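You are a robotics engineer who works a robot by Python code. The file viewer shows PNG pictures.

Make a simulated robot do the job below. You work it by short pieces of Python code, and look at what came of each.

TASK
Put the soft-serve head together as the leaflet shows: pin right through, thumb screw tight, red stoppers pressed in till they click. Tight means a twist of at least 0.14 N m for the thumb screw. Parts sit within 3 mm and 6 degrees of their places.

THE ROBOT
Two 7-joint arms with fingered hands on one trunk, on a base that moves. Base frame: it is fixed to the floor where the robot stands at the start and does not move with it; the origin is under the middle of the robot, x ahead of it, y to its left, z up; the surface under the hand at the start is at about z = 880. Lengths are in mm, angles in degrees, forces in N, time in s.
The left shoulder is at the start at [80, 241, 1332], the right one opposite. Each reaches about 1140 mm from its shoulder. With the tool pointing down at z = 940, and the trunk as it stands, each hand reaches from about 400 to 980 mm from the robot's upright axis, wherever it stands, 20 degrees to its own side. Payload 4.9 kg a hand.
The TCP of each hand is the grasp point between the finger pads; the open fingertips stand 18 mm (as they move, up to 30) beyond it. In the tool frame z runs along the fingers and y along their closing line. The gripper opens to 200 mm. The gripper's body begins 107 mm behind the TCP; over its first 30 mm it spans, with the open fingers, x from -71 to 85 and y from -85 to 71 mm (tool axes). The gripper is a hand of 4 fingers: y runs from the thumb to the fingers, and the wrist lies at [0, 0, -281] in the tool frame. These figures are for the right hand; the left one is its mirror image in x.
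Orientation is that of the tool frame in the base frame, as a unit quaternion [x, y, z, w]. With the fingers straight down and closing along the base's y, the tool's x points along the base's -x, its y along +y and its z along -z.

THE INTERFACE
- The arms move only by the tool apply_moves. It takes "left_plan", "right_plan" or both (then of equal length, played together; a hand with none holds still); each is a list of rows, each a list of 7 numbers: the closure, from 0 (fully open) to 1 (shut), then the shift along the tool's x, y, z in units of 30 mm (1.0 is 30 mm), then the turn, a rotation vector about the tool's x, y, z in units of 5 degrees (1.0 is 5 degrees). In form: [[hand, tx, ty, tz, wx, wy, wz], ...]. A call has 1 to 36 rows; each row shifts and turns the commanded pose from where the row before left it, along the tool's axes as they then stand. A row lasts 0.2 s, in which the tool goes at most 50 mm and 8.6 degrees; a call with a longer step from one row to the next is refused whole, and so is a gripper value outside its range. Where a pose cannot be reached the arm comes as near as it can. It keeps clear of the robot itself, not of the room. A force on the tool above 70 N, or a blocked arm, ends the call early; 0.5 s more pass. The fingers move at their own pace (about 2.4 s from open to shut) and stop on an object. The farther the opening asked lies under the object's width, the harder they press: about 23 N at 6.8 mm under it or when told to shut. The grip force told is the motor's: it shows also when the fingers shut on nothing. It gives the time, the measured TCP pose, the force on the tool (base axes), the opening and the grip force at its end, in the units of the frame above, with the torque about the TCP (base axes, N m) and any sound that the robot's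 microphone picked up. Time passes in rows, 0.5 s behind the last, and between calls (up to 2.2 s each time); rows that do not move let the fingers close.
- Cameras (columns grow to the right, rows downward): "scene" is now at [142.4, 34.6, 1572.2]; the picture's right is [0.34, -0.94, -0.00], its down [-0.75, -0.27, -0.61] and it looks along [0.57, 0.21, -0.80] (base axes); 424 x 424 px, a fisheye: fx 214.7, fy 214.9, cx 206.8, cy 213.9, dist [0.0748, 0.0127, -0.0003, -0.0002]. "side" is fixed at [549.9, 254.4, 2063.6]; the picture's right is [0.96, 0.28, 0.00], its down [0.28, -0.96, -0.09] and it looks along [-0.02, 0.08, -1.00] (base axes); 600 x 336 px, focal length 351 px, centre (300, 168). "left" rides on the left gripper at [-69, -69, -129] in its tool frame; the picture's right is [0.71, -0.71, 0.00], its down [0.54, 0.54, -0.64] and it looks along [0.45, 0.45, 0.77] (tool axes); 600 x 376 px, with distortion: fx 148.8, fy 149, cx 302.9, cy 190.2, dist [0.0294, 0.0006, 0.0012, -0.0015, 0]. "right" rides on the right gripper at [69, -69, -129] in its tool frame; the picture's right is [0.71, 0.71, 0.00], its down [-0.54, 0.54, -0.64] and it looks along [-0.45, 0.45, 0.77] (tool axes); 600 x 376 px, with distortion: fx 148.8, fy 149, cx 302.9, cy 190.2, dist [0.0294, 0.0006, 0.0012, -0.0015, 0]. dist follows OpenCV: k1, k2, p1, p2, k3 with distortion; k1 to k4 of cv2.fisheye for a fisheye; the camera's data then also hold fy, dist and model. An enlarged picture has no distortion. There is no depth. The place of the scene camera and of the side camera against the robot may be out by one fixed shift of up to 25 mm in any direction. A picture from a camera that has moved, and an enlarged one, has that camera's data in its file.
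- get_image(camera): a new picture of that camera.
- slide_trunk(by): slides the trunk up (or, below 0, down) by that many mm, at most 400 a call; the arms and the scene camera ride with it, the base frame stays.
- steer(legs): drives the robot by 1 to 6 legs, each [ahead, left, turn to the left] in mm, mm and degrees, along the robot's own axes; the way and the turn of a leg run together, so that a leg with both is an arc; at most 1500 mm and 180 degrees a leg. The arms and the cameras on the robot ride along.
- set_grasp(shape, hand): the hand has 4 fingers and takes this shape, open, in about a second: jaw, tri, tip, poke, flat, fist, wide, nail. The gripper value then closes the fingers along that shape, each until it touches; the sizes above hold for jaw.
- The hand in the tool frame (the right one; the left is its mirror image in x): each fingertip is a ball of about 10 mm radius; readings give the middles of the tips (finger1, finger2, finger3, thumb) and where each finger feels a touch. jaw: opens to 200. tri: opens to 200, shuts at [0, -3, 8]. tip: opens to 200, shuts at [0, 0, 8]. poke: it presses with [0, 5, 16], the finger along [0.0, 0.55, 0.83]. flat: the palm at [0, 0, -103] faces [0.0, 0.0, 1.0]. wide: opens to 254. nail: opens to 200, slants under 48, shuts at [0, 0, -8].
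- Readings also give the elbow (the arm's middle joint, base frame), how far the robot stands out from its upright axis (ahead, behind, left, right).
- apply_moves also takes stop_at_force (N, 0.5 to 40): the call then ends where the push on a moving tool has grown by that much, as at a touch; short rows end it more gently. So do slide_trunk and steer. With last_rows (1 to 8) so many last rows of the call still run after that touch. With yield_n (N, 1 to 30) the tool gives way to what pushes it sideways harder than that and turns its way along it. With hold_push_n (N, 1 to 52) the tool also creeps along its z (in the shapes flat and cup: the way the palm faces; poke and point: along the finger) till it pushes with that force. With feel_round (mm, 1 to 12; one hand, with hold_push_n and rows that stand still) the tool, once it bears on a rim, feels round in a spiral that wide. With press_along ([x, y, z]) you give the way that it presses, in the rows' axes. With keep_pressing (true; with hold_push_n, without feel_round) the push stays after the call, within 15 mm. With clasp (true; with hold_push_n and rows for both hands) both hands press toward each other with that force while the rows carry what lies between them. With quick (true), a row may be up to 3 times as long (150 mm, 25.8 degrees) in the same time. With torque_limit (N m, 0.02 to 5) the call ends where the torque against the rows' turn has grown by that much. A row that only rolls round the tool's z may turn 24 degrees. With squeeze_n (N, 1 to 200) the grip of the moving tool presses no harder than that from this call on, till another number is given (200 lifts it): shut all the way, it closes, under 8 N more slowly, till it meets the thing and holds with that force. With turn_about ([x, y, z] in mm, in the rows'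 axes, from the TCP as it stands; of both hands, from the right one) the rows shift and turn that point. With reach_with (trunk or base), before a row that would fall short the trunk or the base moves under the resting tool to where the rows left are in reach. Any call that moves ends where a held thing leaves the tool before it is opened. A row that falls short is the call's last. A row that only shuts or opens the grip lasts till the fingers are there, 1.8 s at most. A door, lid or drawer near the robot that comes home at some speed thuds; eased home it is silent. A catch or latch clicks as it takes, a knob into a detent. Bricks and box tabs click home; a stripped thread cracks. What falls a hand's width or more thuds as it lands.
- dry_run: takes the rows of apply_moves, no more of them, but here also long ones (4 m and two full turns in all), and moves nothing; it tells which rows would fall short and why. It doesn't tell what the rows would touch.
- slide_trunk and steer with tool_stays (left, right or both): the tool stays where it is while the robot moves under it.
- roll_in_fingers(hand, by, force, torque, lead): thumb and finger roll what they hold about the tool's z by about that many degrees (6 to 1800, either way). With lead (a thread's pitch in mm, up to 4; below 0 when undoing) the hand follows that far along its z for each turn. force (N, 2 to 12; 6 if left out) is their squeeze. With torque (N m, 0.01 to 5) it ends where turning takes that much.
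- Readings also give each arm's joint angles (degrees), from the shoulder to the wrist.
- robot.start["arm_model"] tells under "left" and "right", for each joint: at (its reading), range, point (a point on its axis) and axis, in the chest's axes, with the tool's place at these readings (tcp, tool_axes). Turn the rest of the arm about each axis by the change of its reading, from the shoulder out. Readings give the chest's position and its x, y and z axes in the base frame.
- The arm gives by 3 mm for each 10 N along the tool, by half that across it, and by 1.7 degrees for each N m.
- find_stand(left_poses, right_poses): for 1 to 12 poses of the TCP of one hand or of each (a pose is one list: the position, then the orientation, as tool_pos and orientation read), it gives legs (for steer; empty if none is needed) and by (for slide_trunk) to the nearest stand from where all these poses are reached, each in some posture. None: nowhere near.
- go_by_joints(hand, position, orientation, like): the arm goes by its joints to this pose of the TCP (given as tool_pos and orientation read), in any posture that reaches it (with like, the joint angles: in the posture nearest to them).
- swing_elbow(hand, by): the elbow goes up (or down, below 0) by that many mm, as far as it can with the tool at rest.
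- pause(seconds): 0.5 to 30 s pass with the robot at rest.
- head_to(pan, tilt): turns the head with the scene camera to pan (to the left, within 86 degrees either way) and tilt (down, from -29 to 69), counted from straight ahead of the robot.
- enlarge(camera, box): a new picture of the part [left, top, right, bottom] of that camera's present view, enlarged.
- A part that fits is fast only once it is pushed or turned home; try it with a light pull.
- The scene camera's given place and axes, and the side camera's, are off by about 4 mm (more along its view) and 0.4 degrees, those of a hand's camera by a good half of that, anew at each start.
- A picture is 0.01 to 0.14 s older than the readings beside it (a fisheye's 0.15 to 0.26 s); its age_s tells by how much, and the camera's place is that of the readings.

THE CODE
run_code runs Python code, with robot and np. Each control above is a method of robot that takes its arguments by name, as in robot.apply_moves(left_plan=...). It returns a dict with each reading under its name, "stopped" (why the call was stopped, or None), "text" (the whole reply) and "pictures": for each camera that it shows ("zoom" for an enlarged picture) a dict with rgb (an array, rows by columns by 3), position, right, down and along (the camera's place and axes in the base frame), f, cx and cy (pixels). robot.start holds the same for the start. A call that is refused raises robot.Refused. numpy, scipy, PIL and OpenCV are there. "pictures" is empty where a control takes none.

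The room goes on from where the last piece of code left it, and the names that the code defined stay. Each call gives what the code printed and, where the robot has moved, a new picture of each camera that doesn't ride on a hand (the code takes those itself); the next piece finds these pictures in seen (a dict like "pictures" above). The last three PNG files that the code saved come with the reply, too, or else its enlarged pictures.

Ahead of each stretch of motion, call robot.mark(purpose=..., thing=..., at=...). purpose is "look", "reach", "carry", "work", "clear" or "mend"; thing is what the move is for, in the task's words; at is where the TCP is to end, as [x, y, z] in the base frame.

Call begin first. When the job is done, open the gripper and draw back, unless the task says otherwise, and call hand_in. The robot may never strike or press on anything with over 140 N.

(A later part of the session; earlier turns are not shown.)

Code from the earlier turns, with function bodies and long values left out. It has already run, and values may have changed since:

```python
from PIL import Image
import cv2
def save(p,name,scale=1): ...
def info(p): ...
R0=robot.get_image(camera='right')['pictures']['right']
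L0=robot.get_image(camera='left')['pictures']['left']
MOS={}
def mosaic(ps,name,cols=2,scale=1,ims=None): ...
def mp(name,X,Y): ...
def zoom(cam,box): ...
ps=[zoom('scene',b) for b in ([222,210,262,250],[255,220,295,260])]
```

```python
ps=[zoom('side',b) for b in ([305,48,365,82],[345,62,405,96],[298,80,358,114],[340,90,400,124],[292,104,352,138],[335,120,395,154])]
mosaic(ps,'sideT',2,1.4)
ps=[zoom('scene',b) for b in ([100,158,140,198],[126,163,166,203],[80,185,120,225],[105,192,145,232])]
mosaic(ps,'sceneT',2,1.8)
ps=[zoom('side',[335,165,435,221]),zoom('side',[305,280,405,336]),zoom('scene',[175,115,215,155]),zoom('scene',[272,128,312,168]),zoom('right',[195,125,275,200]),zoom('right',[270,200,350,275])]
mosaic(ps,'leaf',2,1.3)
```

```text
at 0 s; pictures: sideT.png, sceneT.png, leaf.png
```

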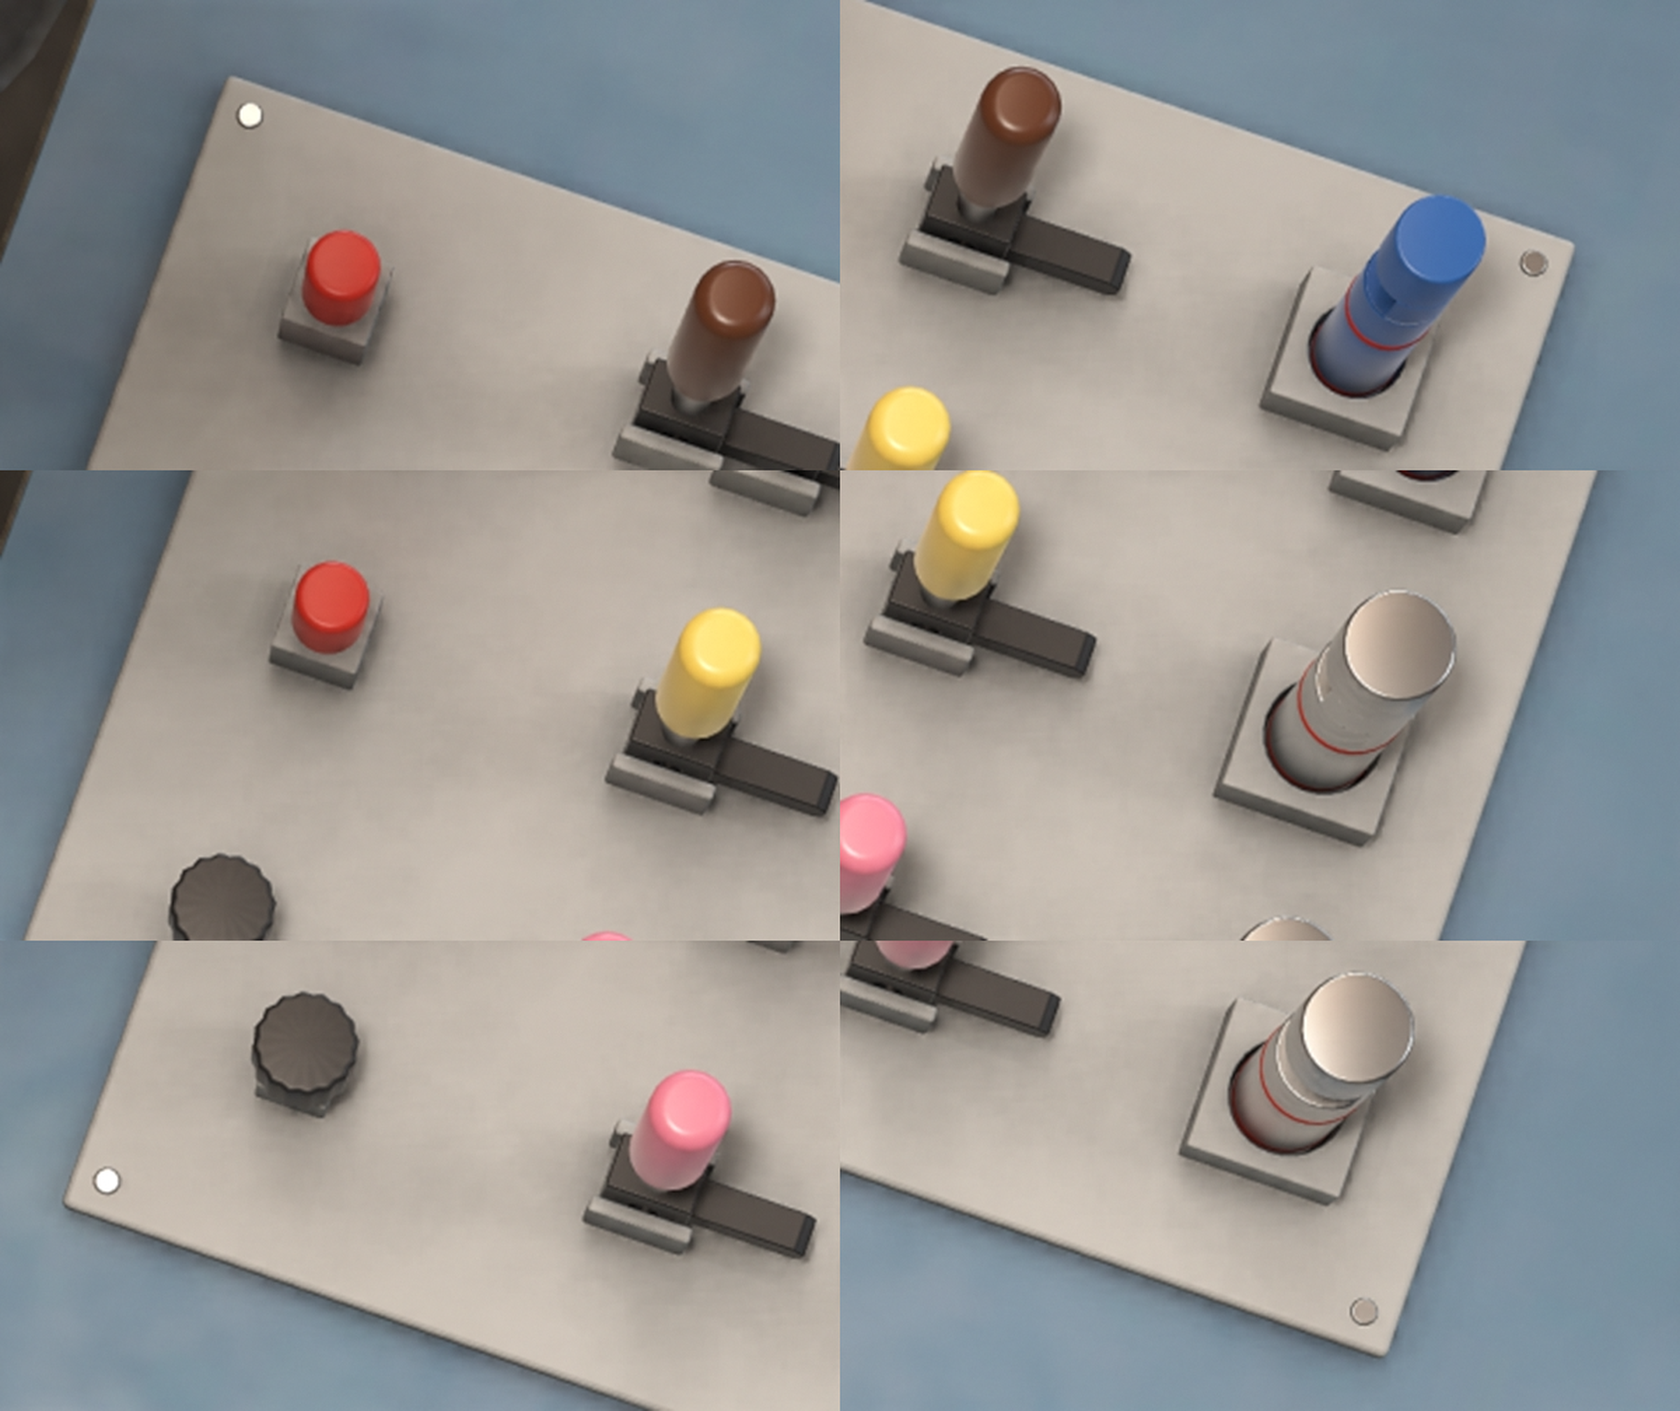

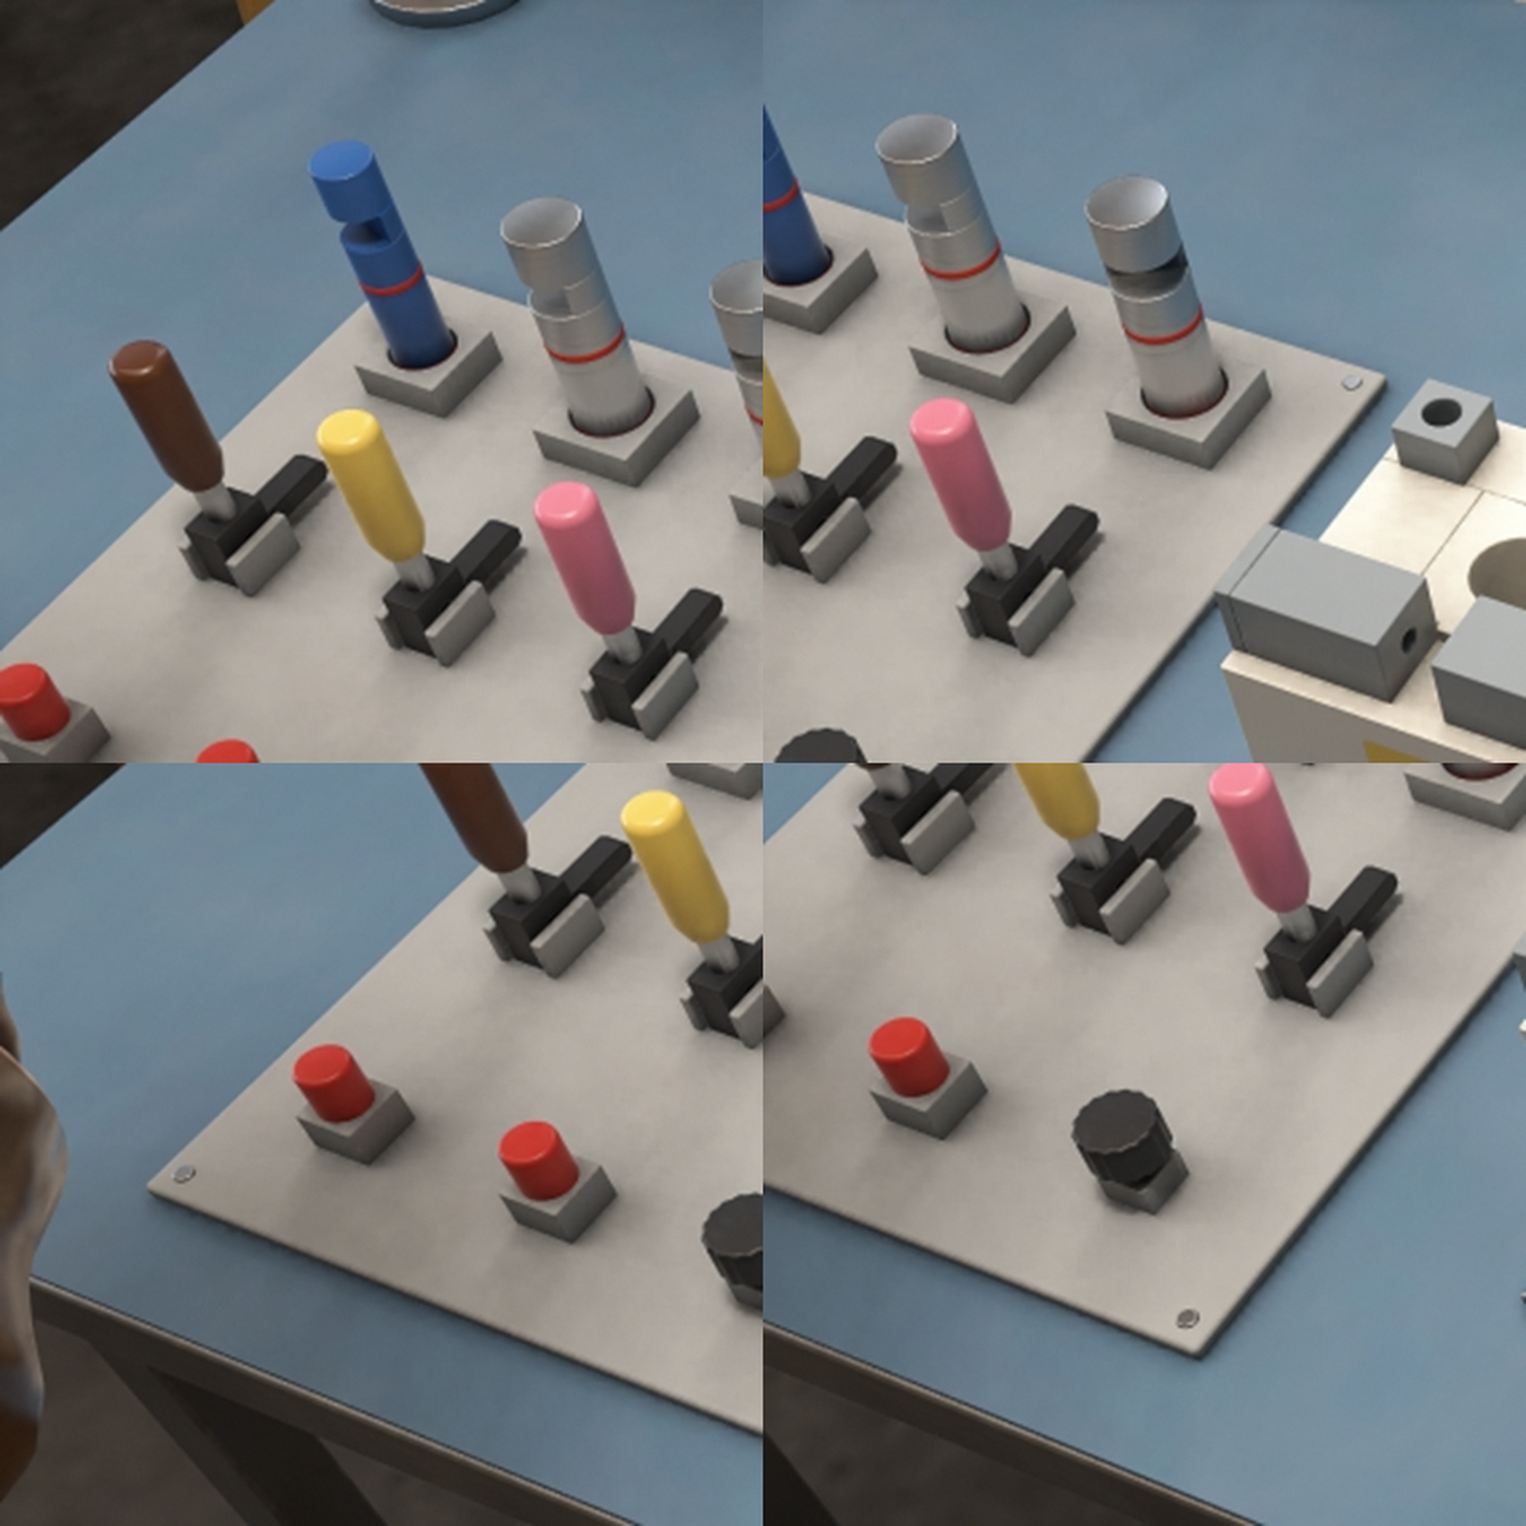

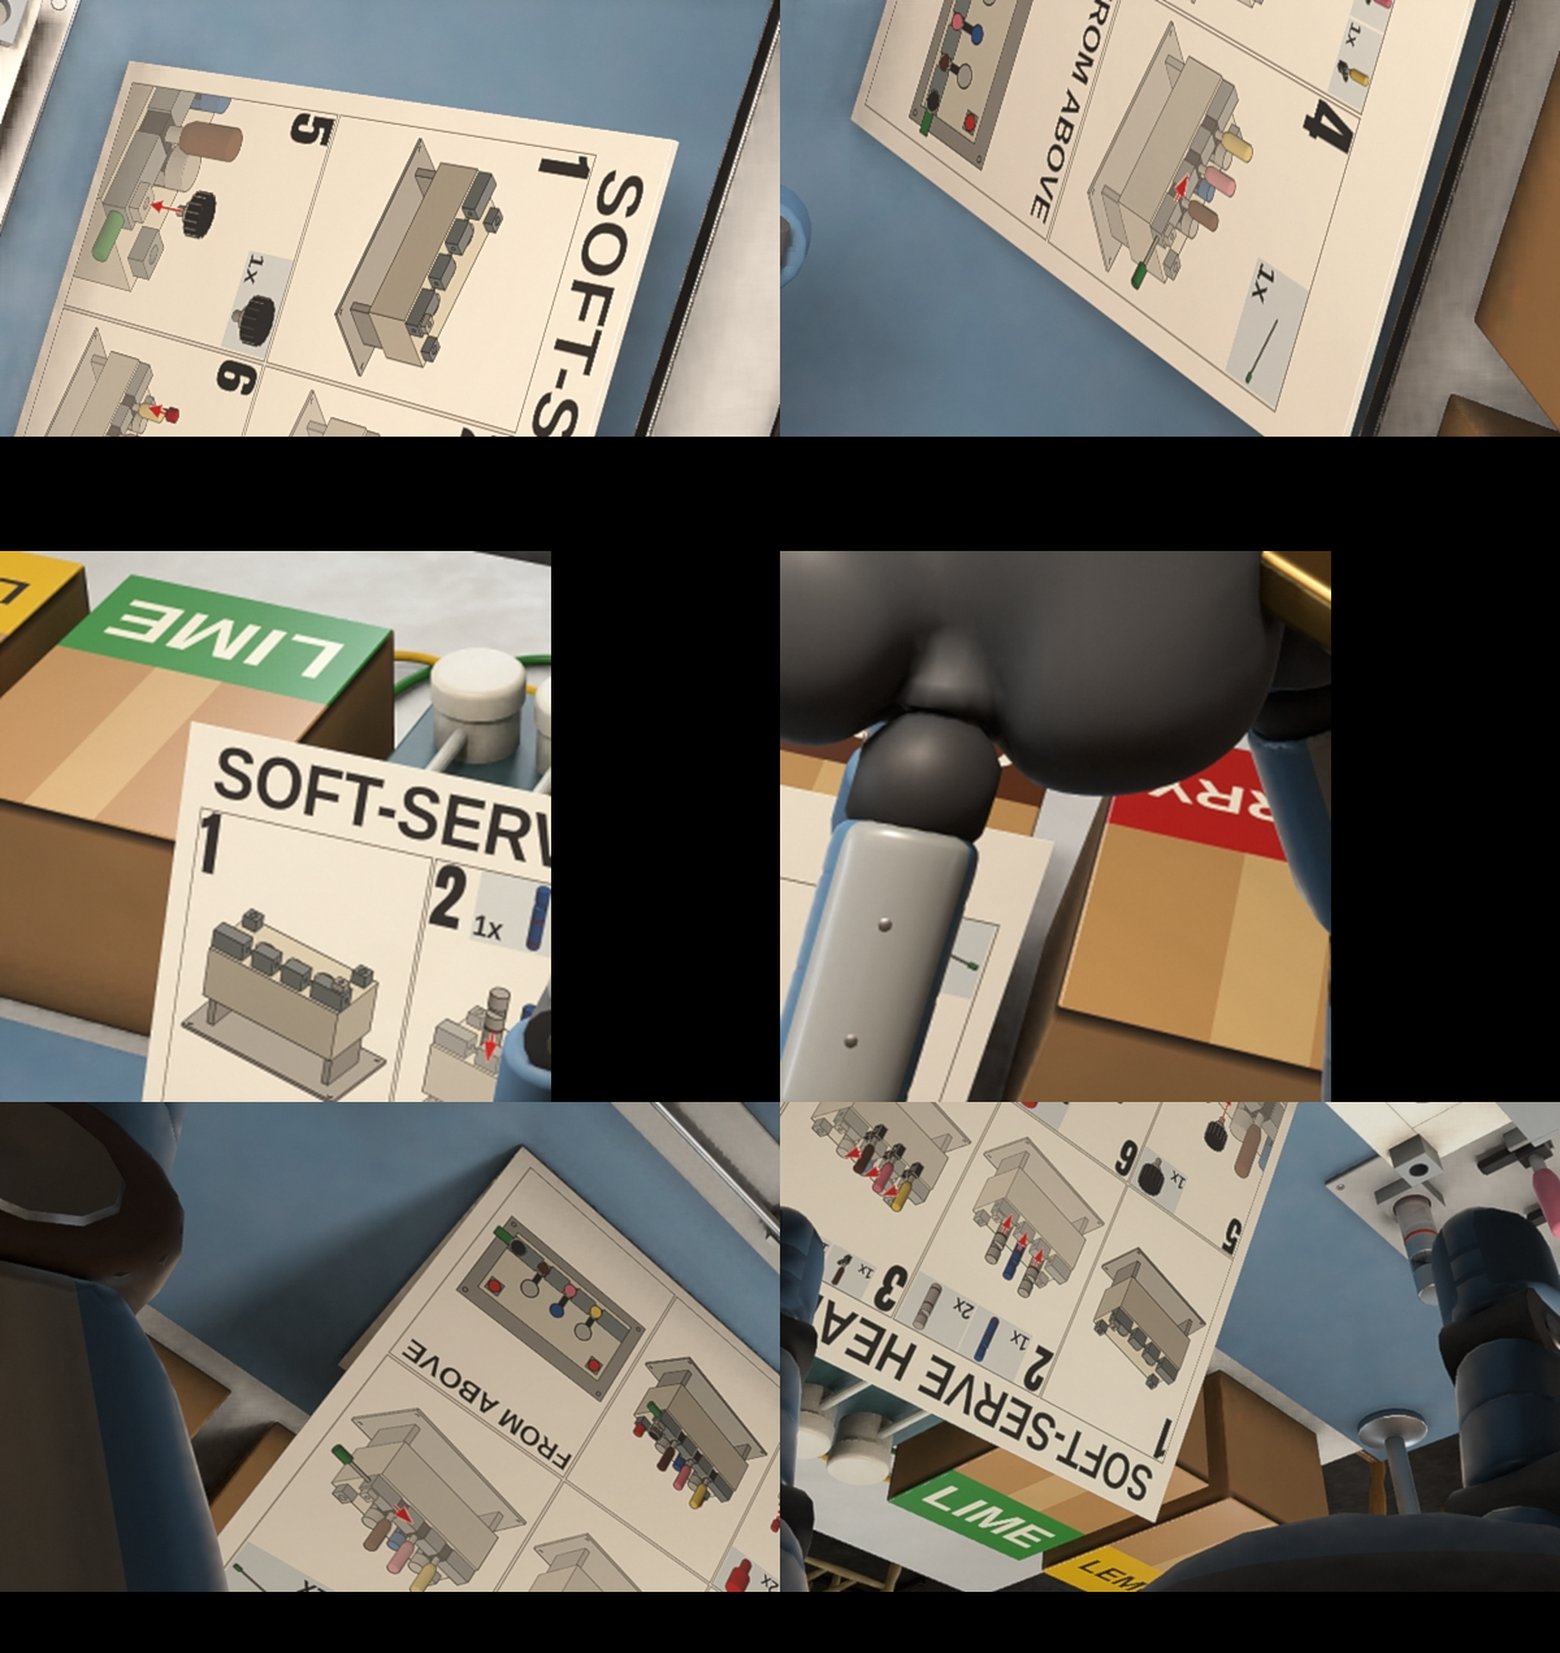

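```python
from scipy.spatial.transform import Rotation as Rot
from scipy.optimize import least_squares
np.set_printoptions(precision=2,suppress=True,linewidth=160)
OBS=[]
def ob(name,mos,*pts,s=1.5):
    for X,Y in pts:
        p,u,v=mp(mos,X,Y); OBS.append((name,p,u,v,s/MOS[mos]['scale']))
D={
'bore1':dict(sideH=[(470.5,359.5),(1369.5,65.5)],sceneH=[(443,362),(413,826)],rightH=[(1401.5,377.5),(184,764)]),
'bore2':dict(sideH=[(1308.5,241.5)],sceneH=[(600,414),(929.5,277),(571,878)],rightH=[(1311,281),(93.5,667)]),
'bore3':dict(sideH=[(1246.5,418.5),(465,595.5)],sceneH=[(1091,330),(1064,800)],rightH=[(1213,175)]),
'sockL':dict(sideH=[(648,251)],sceneH=[(366,201)],rightH=[(1385,542),(168,930)]),
'sockR':dict(sideH=[(538,792)],sceneH=[(1279.5,248.5)],rightH=[(1024,187)]),
'shole':dict(sideH=[(252,715)],sceneH=[(1180,413.5),(1153,881.5)],rightH=[(503.5,473.5),(1276,50)]),
'hbFL':dict(sideH=[(308,86)],sceneH=[(184,708),(156,1172)],rightH=[(1600,161)]),
'hbFR':dict(sideH=[(154,737)],sceneH=[(1203.5,1307)],rightH=[(437,73)]),
'hbBR':dict(sideH=[(595,894)],sceneH=[(1403.5,489),(1377,957)],rightH=[(74,354)]),
'prFL':dict(sideH=[(1282,609)],sceneP=[(224,364)],rightH=[(1588,1037),(41,118)]),
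'prBL':dict(sideH=[(1409,654)],rightH=[(1533,1085)]),
'prFR':dict(sideH=[(220,1277)],sceneP=[(1151,438)],rightH=[(1246,664)]),
'prBR':dict(sideH=[(329,1316)],rightH=[(1190,732)]),
'pintip':dict(sideH=[(1353,629)],sceneP=[(237,280)],rightH=[(1566,1088)]),
'trFL':dict(sideT=[(250,115)],sceneT=[(184,1173)]),
'trFR':dict(sideT=[(107,1180)],sceneT=[(1187,1318)],rightH=[(657,627)]),
'trBR':dict(sideT=[(1364,1311)],sceneT=[(1352,382)],rightH=[(15,963)]),
'leafTL':dict(leaf=[(676,141),(191,723),(1156,1520)]),
'leafBR':dict(leaf=[(851,120),(522,1148)],sceneP=[(1071,136)]),
'l1FR':dict(sideH=[(286,259)],sceneH=[(303,432)]),
'l1BR':dict(sideH=[(381,290)],sceneH=[(349,365)]),
'l2FL':dict(sideH=[(264,314)],sceneH=[(357,455)]),
'l2BL':dict(sideH=[(360,347)],sceneH=[(404,385)]),
'l2FR':dict(sideH=[(223,435)],sceneH=[(467,490)]),
'l2BR':dict(sideH=[(1217,173)],sceneH=[(514,419)]),
'l3FL':dict(sideH=[(1100,199)],sceneH=[(523,511)]),
'l3BL':dict(sideH=[(1196,232)],sceneH=[(571,440)]),
'l3FR':dict(sideH=[(1058,319)],sceneH=[(637,548)]),
'l3BR':dict(sideH=[(1156,352)],sceneH=[(682,475)]),
'l4FL':dict(sideH=[(256,555)],sceneH=[(1026,428)]),
'l4BL':dict(sideH=[(350,587)],sceneH=[(1069,359)]),
'l4FR':dict(sideH=[(191,740)],sceneH=[(1205,488)]),
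'l4BR':dict(sideH=[(287,773)],sceneH=[(1246,417)]),
'ph1':dict(sceneH=[(333,429)],rightH=[(1559,353)]),
'ph2':dict(sceneH=[(495,485)],rightH=[(1471,248)]),
'ph3':dict(sceneH=[(663,541),(992,402)],rightH=[(1375,137)]),
'ph4':dict(sceneH=[(1227,484)],rightH=[(459,391)]),
'blue':dict(sideT=[(1440,239)],sceneT=[(341,161)]),
'steelA':dict(sideT=[(1399,645)],sceneT=[(542,222),(917,138)]),
'steelB':dict(sideT=[(1357,1027)],sceneT=[(1127,201)]),
'brown':dict(sideT=[(736,295)],sceneT=[(138,359)]),
'yellow':dict(sideT=[(722,642)],sceneT=[(347,428)]),
'pink':dict(sideT=[(692,1105)],sceneT=[(564,502),(940,418)],rightH=[(455,1044)]),
'red1':dict(sideT=[(344,262)],sceneT=[(323,1065)]),
'red2':dict(sideT=[(332,593)],sceneT=[(529,1143)],rightH=[(725,921)]),
'screw':dict(sideT=[(306,1042)],sceneT=[(1118,1123)],rightH=[(641,803)]),
}
for n,d in D.items():
    for m,pts in d.items(): ob(n,m,*pts)
CAMS=['scene','side','right','left']
CAL={c:np.zeros(6) for c in CAMS}; CAL['shift']=np.zeros(3)
def campose(p,cal=None):
    cal=cal or CAL
    R=np.array([p['right'],p['down'],p['along']],float).T
    U,_,Vt=np.linalg.svd(R); R=U@Vt
    c=cal[p['cam']]
    pos=np.array(p['position'],float)+R@c[:3]
    if p['cam'] in('scene','side'): pos=pos+cal['shift']
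    return pos,R@Rot.from_rotvec(np.radians(c[3:])).as_matrix()
def proj(p,X,cal=None):
    pos,R=campose(p,cal); q=(np.asarray(X,float)-pos)@R
    return np.stack([p['f']*q[...,0]/q[...,2]+p['cx'],p['f']*q[...,1]/q[...,2]+p['cy']],-1)
def ray(p,u,v):
    pos,R=campose(p); d=R@np.array([(u-p['cx'])/p['f'],(v-p['cy'])/p['f'],1]); return pos,d/np.linalg.norm(d)
def tri(rs):
    A=np.zeros((3,3));b=np.zeros(3)
    for o,d in rs:
        M=np.eye(3)-np.outer(d,d);A+=M;b+=M@o
    return np.linalg.solve(A,b)
def onz(mos,X,Y,z):
    o,d=ray(*mp(mos,X,Y)); return o+d*(z-o[2])/d[2]
LEVEL=[['bore1','bore2','bore3'],['sockL','sockR'],['hbFL','hbFR','hbBR'],['prFL','prBL','prFR','prBR'],['trFL','trFR','trBR'],[n for n in D if n[0]=='l' and n[1].isdigit()],['ph1','ph2','ph3','ph4']]
def bundle():
    names=sorted({o[0] for o in OBS}); idx={n:i for i,n in enumerate(names)}
    X0=np.array([tri([ray(*o[1:4]) for o in OBS if o[0]==n]) for n in names])
    groups={}
    for o in OBS: groups.setdefault(id(o[1]),[]).append(o)
    def unpack(x):
        cal={c:x[6*i:6*i+6] for i,c in enumerate(CAMS)}; cal['shift']=x[24:27]; return cal,x[27:].reshape(-1,3)
    def res(x):
        cal,X=unpack(x); r=[]
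        for g in groups.values():
            uv=proj(g[0][1],X[[idx[o[0]] for o in g]],cal)
            r.append(((uv-np.array([[o[2],o[3]] for o in g]))/np.array([[o[4]] for o in g])).ravel())
        for c in CAMS:
            s=np.array([3,3,5,.3,.3,.3]) if c in('scene','side') else np.array([1.5,1.5,2.5,.2,.2,.2])
            r.append(cal[c]/s)
        r.append(cal['shift']/12)
        for L in LEVEL:
            z=X[[idx[n] for n in L],2]; r.append((z-z.mean())/0.15)
        return np.concatenate(r)
    x0=np.concatenate([CAL[c] for c in CAMS]+[CAL['shift'],X0.ravel()])
    s=least_squares(res,x0,loss='soft_l1',f_scale=2)
    cal,X=unpack(s.x); CAL.update(cal)
    print('rms',np.sqrt(np.mean(s.fun**2)),{k:np.round(v,2).tolist() for k,v in cal.items()})
    return {n:X[idx[n]] for n in names}
P=bundle()
for n in D: print(n,P[n],np.round([np.linalg.norm(proj(o[1],P[n])-o[2:4]) for o in OBS if o[0]==n],1))
```

```text
rms 0.4176713944037107 {'scene': [-0.68, 0.33, -3.89, 0.23, 0.03, 0.04], 'side': [0.32, 0.46, 2.03, -0.24, -0.01, 0.03], 'right': [-0.14, 0.1, 0.31, 0.01, 0.02, -0.05], 'left': [0.0, -0.0, 0.0, 0.0, -0.0, 0.0], 'shift': [-15.21, -0.3, 1.45]}
bore1 [ 572.84  333.34 1001.09] [0.2 0.1 0.4 0.3 0.  0.2]
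bore2 [ 570.05  285.39 1001.08] [0.1 0.3 0.4 0.  0.1 0.1]
bore3 [ 567.07  237.46 1001.06] [0.4 0.3 0.3 0.7 0.1]
sockL [ 608.18  371.25 1017.08] [0.4 0.4 0.4 0.8]
sockR [ 597.73  195.53 1017.07] [0.1 0.3 0.3]
shole [ 523.61  195.19 1035.11] [0.2 0.4 0.4 0.3 0.5]
hbFL [510.68 404.85 886.68] [0.6 0.6 0.1 0.4]
hbFR [496.9  173.16 886.67] [0.4 0.4 0.4]
hbBR [628.75 165.33 886.67] [0.1 0.5 0.1 0.5]
prFL [582.99 104.77 888.03] [0.2 0.3 0.2 0.4]
prBL [615.02 103.02 888.03] [0.1 0.1]
prFR [572.23 -77.22 888.03] [0.  0.2 0.3]
prBR [604.24 -79.03 888.03] [0.2 0.2]
pintip [599.41 107.49 907.41] [0.4 0.3 0.9]
trFL [475.89 742.13 887.35] [0.7 0.6]
trFR [461.5  501.08 887.36] [0.4 0.4 0.3]
trBR [723.14 485.28 887.35] [0.1 0.3 0.4]
leafTL [ 830.01  377.8  1144.95] [0.8 0.2 1.4]
leafBR [666.93 -39.68 887.18] [0.1 1.3 0.6]
l1FR [ 520.27  343.58 1024.91] [1.4 1.2]
l1BR [ 545.29  342.81 1024.9 ] [1.9 1.6]
l2FL [ 518.59  328.02 1024.84] [0.7 0.8]
l2BL [ 544.11  326.95 1024.86] [0.6 0.6]
l2FR [ 517.21  296.19 1024.88] [0.5 0.4]
l2BR [ 542.58  295.   1024.89] [0.4 0.4]
l3FL [ 515.92  280.4  1024.86] [0.4 0.4]
l3BL [ 541.44  278.89 1024.85] [0.9 0.8]
l3FR [ 514.33  248.69 1024.88] [0.2 0.2]
l3BR [ 540.1   247.45 1024.86] [0.4 0.3]
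l4FL [ 513.69  232.75 1024.9 ] [1.1 0.9]
l4BL [ 538.23  231.37 1024.85] [1.4 1.1]
l4FR [ 510.99  184.46 1024.92] [1.2 1.2]
l4BR [ 535.81  182.95 1024.86] [0.7 0.6]
ph1 [ 532.48  344.01 1013.4 ] [0.5 0.7]
ph2 [ 529.37  295.67 1013.38] [0.3 0.4]
ph3 [ 526.91  247.89 1013.4 ] [0.1 0.3 0.2]
ph4 [ 522.87  183.2  1013.39] [0.4 0.5]
blue [699.3  688.19 980.87] [0.4 0.4]
steelA [694.48 608.41 981.26] [0.2 0.2 0.4]
steelB [689.74 528.6  981.87] [0.2 0.2]
brown [599.46 694.56 976.97] [0. 0.]
yellow [594.96 615.04 976.95] [0.6 0.6]
pink [590.23 535.44 976.41] [0.5 0.3 0.5 0.9]
red1 [509.62 699.85 918.47] [0.6 0.5]
red2 [504.86 620.32 917.95] [1.2 0.5 0.8]
screw [499.89 539.82 917.9 ] [0.6 1.1 1.3]
at 0 s; pictures: none, as the robot has not moved
```

```python
def setH():
    global YAW,RH,OH
    a=[np.degrees(np.arctan2(*(P[i]-P[j])[:2][::-1]))-90 for i,j in [('sockL','sockR'),('hbFL','hbFR'),('trFL','trFR'),('prFL','prFR'),('ph1','ph4'),('bore1','bore3')]]
    print(np.round(a,2)); YAW=float(np.mean(a[:4])); RH=Rot.from_euler('z',YAW,degrees=True).as_matrix()
    OH=(P['bore1']+P['bore2']+P['bore3'])/3; OH[2]=0
def toH(X): return (np.asarray(X,float)-OH)@RH
def frH(h): return np.asarray(h,float)@RH.T+OH
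setH(); print(YAW,OH)
for n in D: print(n,toH(P[n]))
# diameters
def dia(mos,a,b,z): return np.linalg.norm(onz(mos,*a,z)-onz(mos,*b,z))
print('bore1',dia('sideH',(417.5,359.5),(524,359.5),1001),'bore2',dia('sideH',(1265,241),(1352.5,241),1001),'sock',dia('sideH',(625.5,251),(671,251),1017),'shole',dia('sideH',(236,715),(268.5,715),1035))
print('blue',dia('sideT',(1395.5,239),(1485,239),981),'steel',dia('sideT',(1344,645),(1454,645),981),'grip',dia('sideT',(680,648),(760,648),974),'red',dia('sideT',(294,600),(369,600),917),'screw',dia('sideT',(252,1042),(359,1042),918))
print('pin',dia('sideH',(1282,800),(1304,807),907.4),'knob',dia('sideH',(238,1324),(292,1342),907.4))
```

```text
[-3.4  -3.4  -3.42 -3.39 -3.42 -3.44]
-3.4020126159206896 [569.99 285.4    0.  ]
bore1 [   0.     48.03 1001.09]
bore2 [   0.07   -0.   1001.08]
bore3 [  -0.07  -48.02 1001.06]
sockL [  33.02   87.97 1017.08]
sockR [  33.03  -88.06 1017.07]
shole [ -40.94  -92.79 1035.11]
hbFL [-66.29 115.73 886.68]
hbFR [ -66.3  -116.37  886.67]
hbBR [  65.79 -116.37  886.67]
prFL [  23.7  -179.54  888.03]
prBL [  55.78 -179.38  888.03]
prFR [  23.75 -361.84  888.03]
prBR [  55.81 -361.75  888.03]
pintip [  39.93 -175.85  907.41]
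trFL [-121.04  450.35  887.35]
trFR [-121.1   208.87  887.36]
trBR [141.02 208.62 887.35]
leafTL [ 254.08  107.67 1144.95]
leafBR [ 116.06 -318.75  887.18]
l1FR [ -53.08   55.13 1024.91]
l1BR [ -28.06   55.84 1024.9 ]
l2FL [ -53.83   39.5  1024.84]
l2BL [ -28.3    39.94 1024.86]
l2FR [ -53.33    7.64 1024.88]
l2BR [ -27.93    7.96 1024.89]
l3FL [ -53.67   -8.2  1024.86]
l3BL [ -28.11   -8.19 1024.85]
l3FR [ -53.39  -39.95 1024.88]
l3BR [ -27.59  -39.65 1024.86]
l4FL [ -53.07  -55.89 1024.9 ]
l4BL [ -28.49  -55.82 1024.85]
l4FR [ -52.9  -104.26 1024.92]
l4BR [ -28.04 -104.29 1024.86]
ph1 [ -40.92   56.28 1013.4 ]
ph2 [ -41.16    7.85 1013.38]
ph3 [ -40.78  -39.99 1013.4 ]
ph4 [ -40.98 -104.81 1013.39]
blue [105.18 409.76 980.87]
steelA [105.1  329.84 981.26]
steelB [105.1  249.88 981.87]
brown [  5.14 410.19 976.97]
yellow [  5.37 330.55 976.95]
pink [  5.37 250.8  976.41]
red1 [-84.86 410.15 918.47]
red2 [-84.89 330.47 917.95]
screw [-85.07 249.81 917.9 ]
bore1 27.44301488684755 bore2 22.467473697166255 sock 11.572999756253292 shole 8.029976260599643
blue 20.438856038373164 steel 24.978701098210852 grip 18.328027688035377 red 18.09784480091026 screw 25.6606097677381
pin 5.385689395006533 knob 15.461273772325923
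at 0 s; pictures: none, as the robot has not moved
```

```python
def cur(cam):
    p=robot.get_image(camera=cam)['pictures'][cam]; p['cam']=cam; return p
def projraw(p,X):
    pos,R=campose(p); q=(np.asarray(X,float)-pos)@R
    K=np.array([[p['f'],0,p['cx']],[0,p.get('fy',p['f']),p['cy']],[0,0,1]])
    if p.get('model')=='fisheye': return cv2.fisheye.projectPoints(q.reshape(1,1,3),np.zeros(3),np.zeros(3),K,np.array(p['dist']))[0].ravel(),q[2]
    return cv2.projectPoints(q.reshape(1,3),np.zeros(3),np.zeros(3),K,np.array(p.get('dist',[0]*5),float))[0].ravel(),q[2]
def look(cam,X,mm=100,base=None):
    p=base or cur(cam); uv,z=projraw(p,X); H,W=p['rgb'].shape[:2]
    pos,R=campose(p); d=z if cam!='scene' else np.linalg.norm(np.asarray(X)-pos)
    h=p['f']*mm/d/2; w=h*W/H
    b=[max(0,uv[0]-w),max(0,uv[1]-h),min(W,uv[0]+w),min(H,uv[1]+h)]
    return zoom(cam,b)
S0=cur('scene'); D0=cur('side'); R0=cur('right')
ps=[look('scene',P[n]-[0,0,25],70,S0) for n in('blue','steelA','steelB')]+[look('scene',frH([15,330,900]),70,S0),look('scene',frH([15,250,900]),70,S0),look('scene',frH([-35,0,1005]),70,S0)]
print([p['f'] for p in ps]); mosaic(ps,'sceneN',3,1.5)
ps=[look('side',P[n]-[0,0,25],50,D0) for n in('blue','steelA','steelB')]+[look('side',frH([20,330,900]),50,D0),look('side',frH([-35,48,1005]),50,D0),look('right',frH([15,250,900]),80,R0)]
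print([p['f'] for p in ps]); mosaic(ps,'sideN',2,1.5)
```

```text
[1581.7, 1581.7, 1581.7, 1581.7, 1581.7, 1581.7]
[5616.5, 5616.5, 5616.5, 5616.5, 5616.5, 2450.3]
at 0 s; pictures: sceneN.png, sideN.png
```

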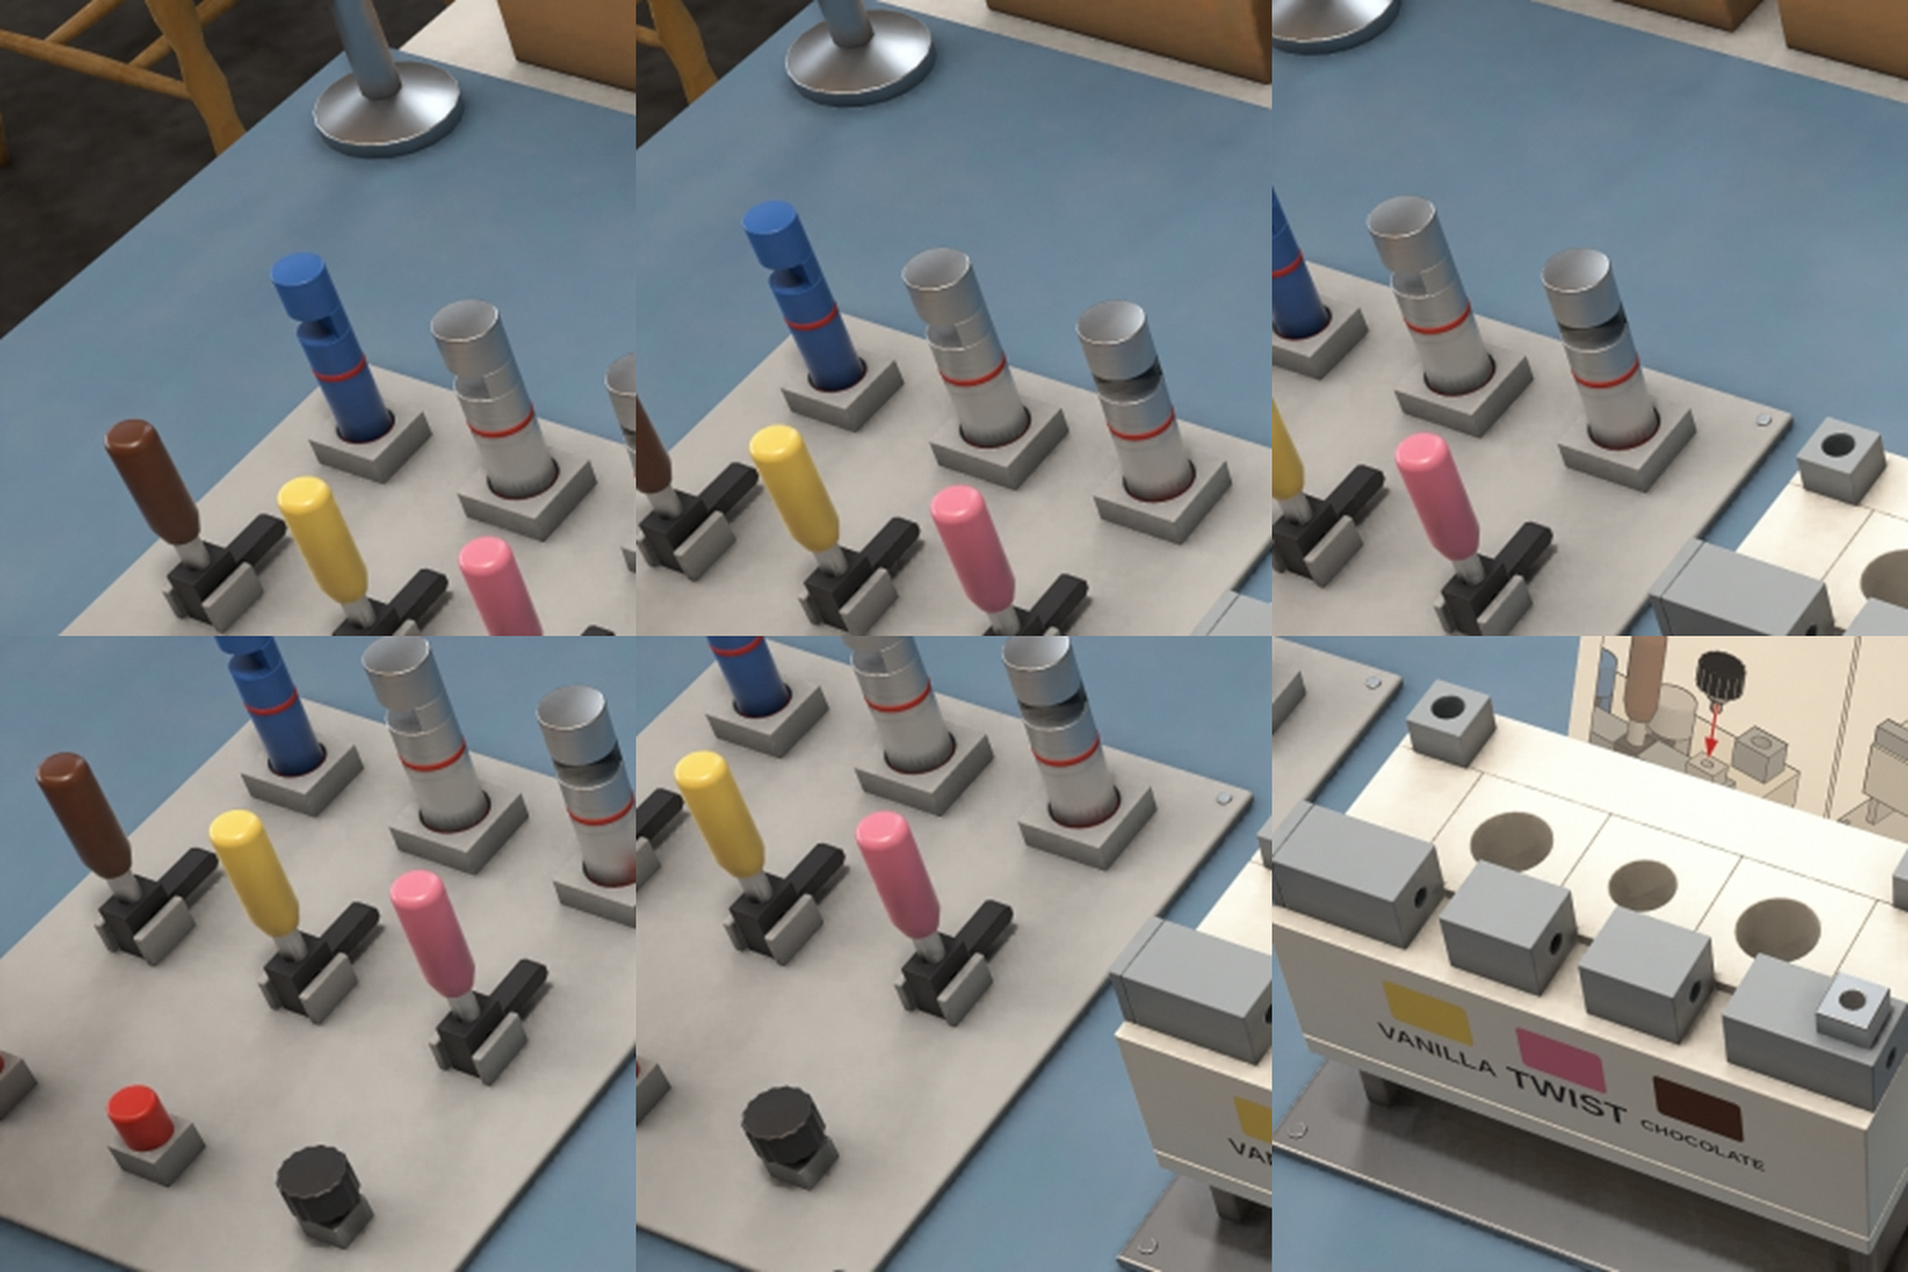

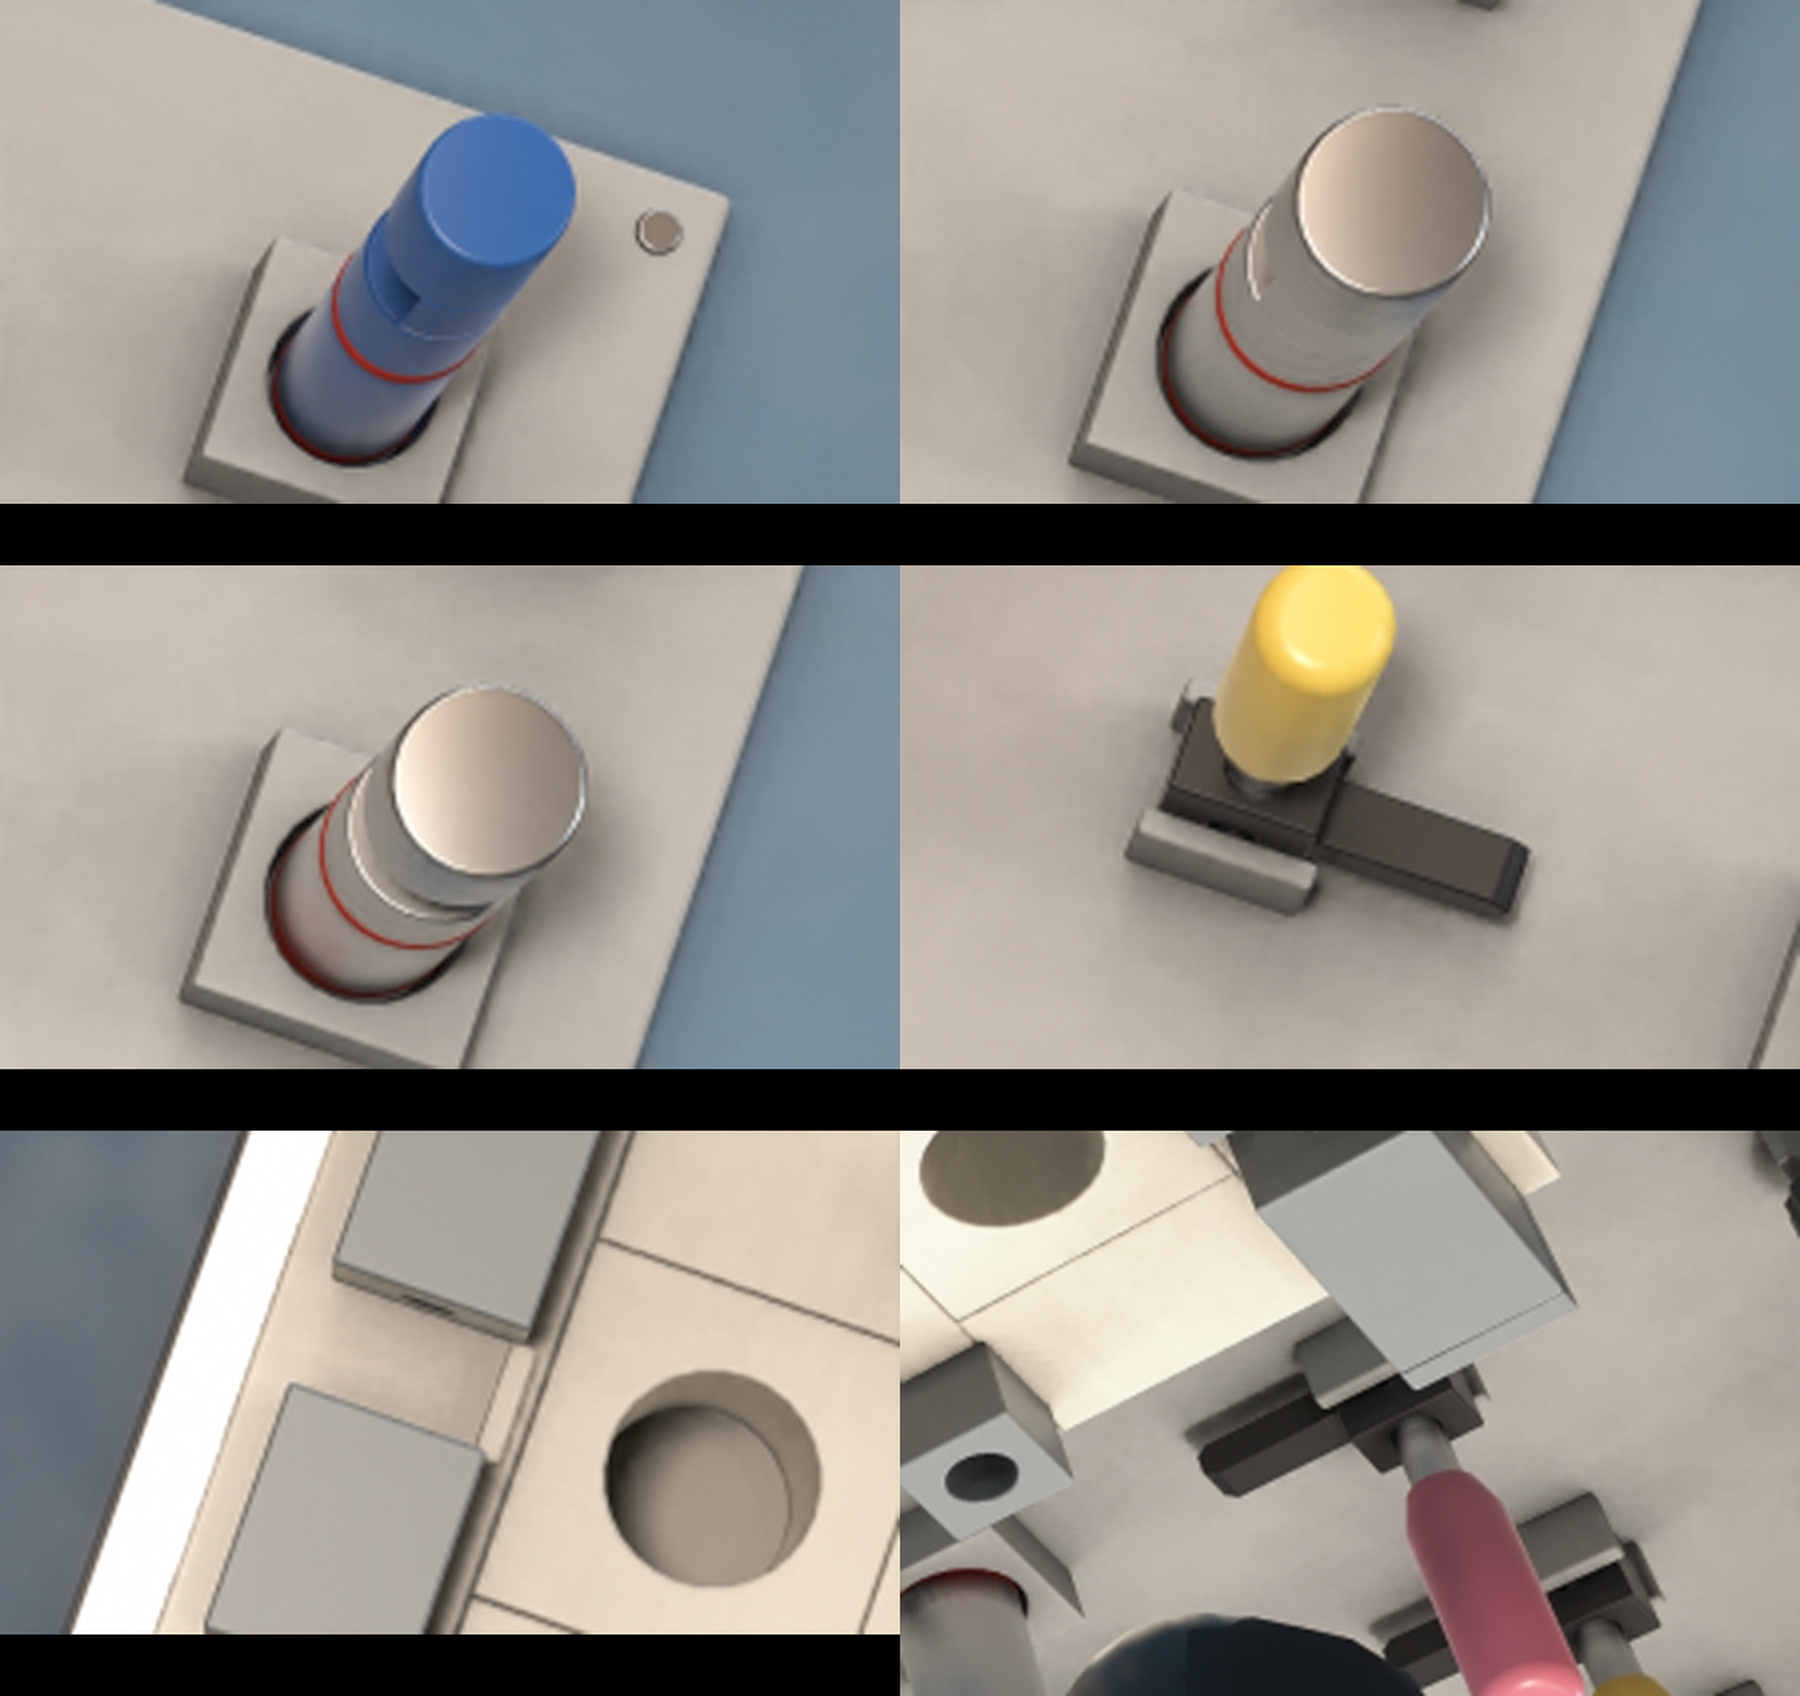

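```python
def oncyl(mos,X,Y,c,r):
    o,d=ray(*mp(mos,X,Y)); e=(o-c)[:2]; a=d[:2]@d[:2]; b=2*e@d[:2]; cc=e@e-r*r
    disc=b*b-4*a*cc; t=(-b-np.sqrt(max(disc,0)))/(2*a); q=o+t*d; h=(q-c)@RH
    return round(np.degrees(np.arctan2(h[1],h[0]))%360,1), round(q[2],1), disc>0
print('blue',[oncyl(*a,P['blue'],10.2) for a in [('sideN',421,296),('sideN',399,323),('sceneT',378,217),('sceneT',386,237),('sceneT',395,293),('sceneT',430,367)]])
print('A',[oncyl(*a,P['steelA'],12.5) for a in [('sideN',1275,280),('sideN',1261,298),('sceneT',564,288),('sceneT',571,310),('sceneT',590,358)]])
print('B',[oncyl(*a,P['steelB'],12.5) for a in [('sideN',488,911),('sceneT',1181,245),('sceneT',1188,268),('sceneT',1150,268),('sceneT',1150,296)]])
for n in ('blue','steelA','steelB'):
    for p in (S0,D0):
        h=(campose(p)[0]-P[n])@RH; print(n,p['cam'],np.degrees(np.arctan2(h[1],h[0]))%360)
def T(*a): 
    rs=[ray(*mp(*x)) for x in a]; X=tri(rs); return np.append(toH(X),np.mean([np.linalg.norm(np.cross(X-o,d)) for o,d in rs]))
print('block FR top',T(('sideN',1167,787),('sceneT',412,614)))
print('block FL top',T(('sideN',1199,698),('sceneT',383,597)))
print('block BR top',T(('sideN',1315,833),('sceneT',457,566)))
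print('tongue end R top',T(('sideN',1492,897),('sceneT',517,530)))
print('tongue end L top',T(('sideN',1512,836),('sceneT',497,520)))
print('holder corner',T(('sideN',1089,441),('sceneT',534,431)))
print('bore bottom', [toH(onz('sideN',688,1503,z)) for z in (960,950,940,930,920)])
print('ledge',[toH(onz('sideN',X,Y,1004)) for X,Y in [(508,1347),(477,1440),(533,1350),(496,1460)]])
```

```text
blue [(np.float64(254.9), np.float64(962.8), np.True_), (np.float64(253.8), np.float64(951.1), np.True_), (np.float64(251.7), np.float64(963.2), np.True_), (np.float64(250.6), np.float64(954.9), np.True_), (np.float64(224.5), np.float64(932.9), np.True_), (np.float64(228.7), np.float64(899.2), np.True_)]
A [(np.float64(225.0), np.float64(962.1), np.True_), (np.float64(225.4), np.float64(953.1), np.True_), (np.float64(225.0), np.float64(963.7), np.True_), (np.float64(223.2), np.float64(954.5), np.True_), (np.float64(224.3), np.float64(933.7), np.True_)]
B [(np.float64(328.3), np.float64(942.1), np.True_), (np.float64(301.8), np.float64(962.1), np.True_), (np.float64(303.1), np.float64(952.1), np.True_), (np.float64(228.0), np.float64(964.2), np.True_), (np.float64(216.1), np.float64(953.1), np.True_)]
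blue scene 232.09718978051166
blue side 252.68833475755272
steelA scene 228.62268003051224
steelA side 249.19069861028163
steelB scene 224.58739134495534
steelB side 244.02088196243966
block FR top [ -6.49 323.4  909.41   0.92]
block FL top [ -5.84 335.59 911.45   0.06]
block BR top [ 15.59 323.2  910.34   0.15]
tongue end R top [ 43.14 325.04 900.38   0.92]
tongue end L top [ 43.27 333.47 901.54   1.46]
holder corner [ 74.45 313.55 924.83  13.77]
bore bottom [array([ -0.44,  47.07, 960.  ]), array([ -0.15,  47.8 , 950.  ]), array([  0.15,  48.53, 940.  ]), array([  0.44,  49.26, 930.  ]), array([  0.74,  49.99, 920.  ])]
ledge [array([ -29.61,   54.91, 1004.  ]), array([ -29.42,   42.52, 1004.  ]), array([ -26.52,   55.6 , 1004.  ]), array([ -26.32,   40.93, 1004.  ])]
at 0 s; pictures: none, as the robot has not moved
```

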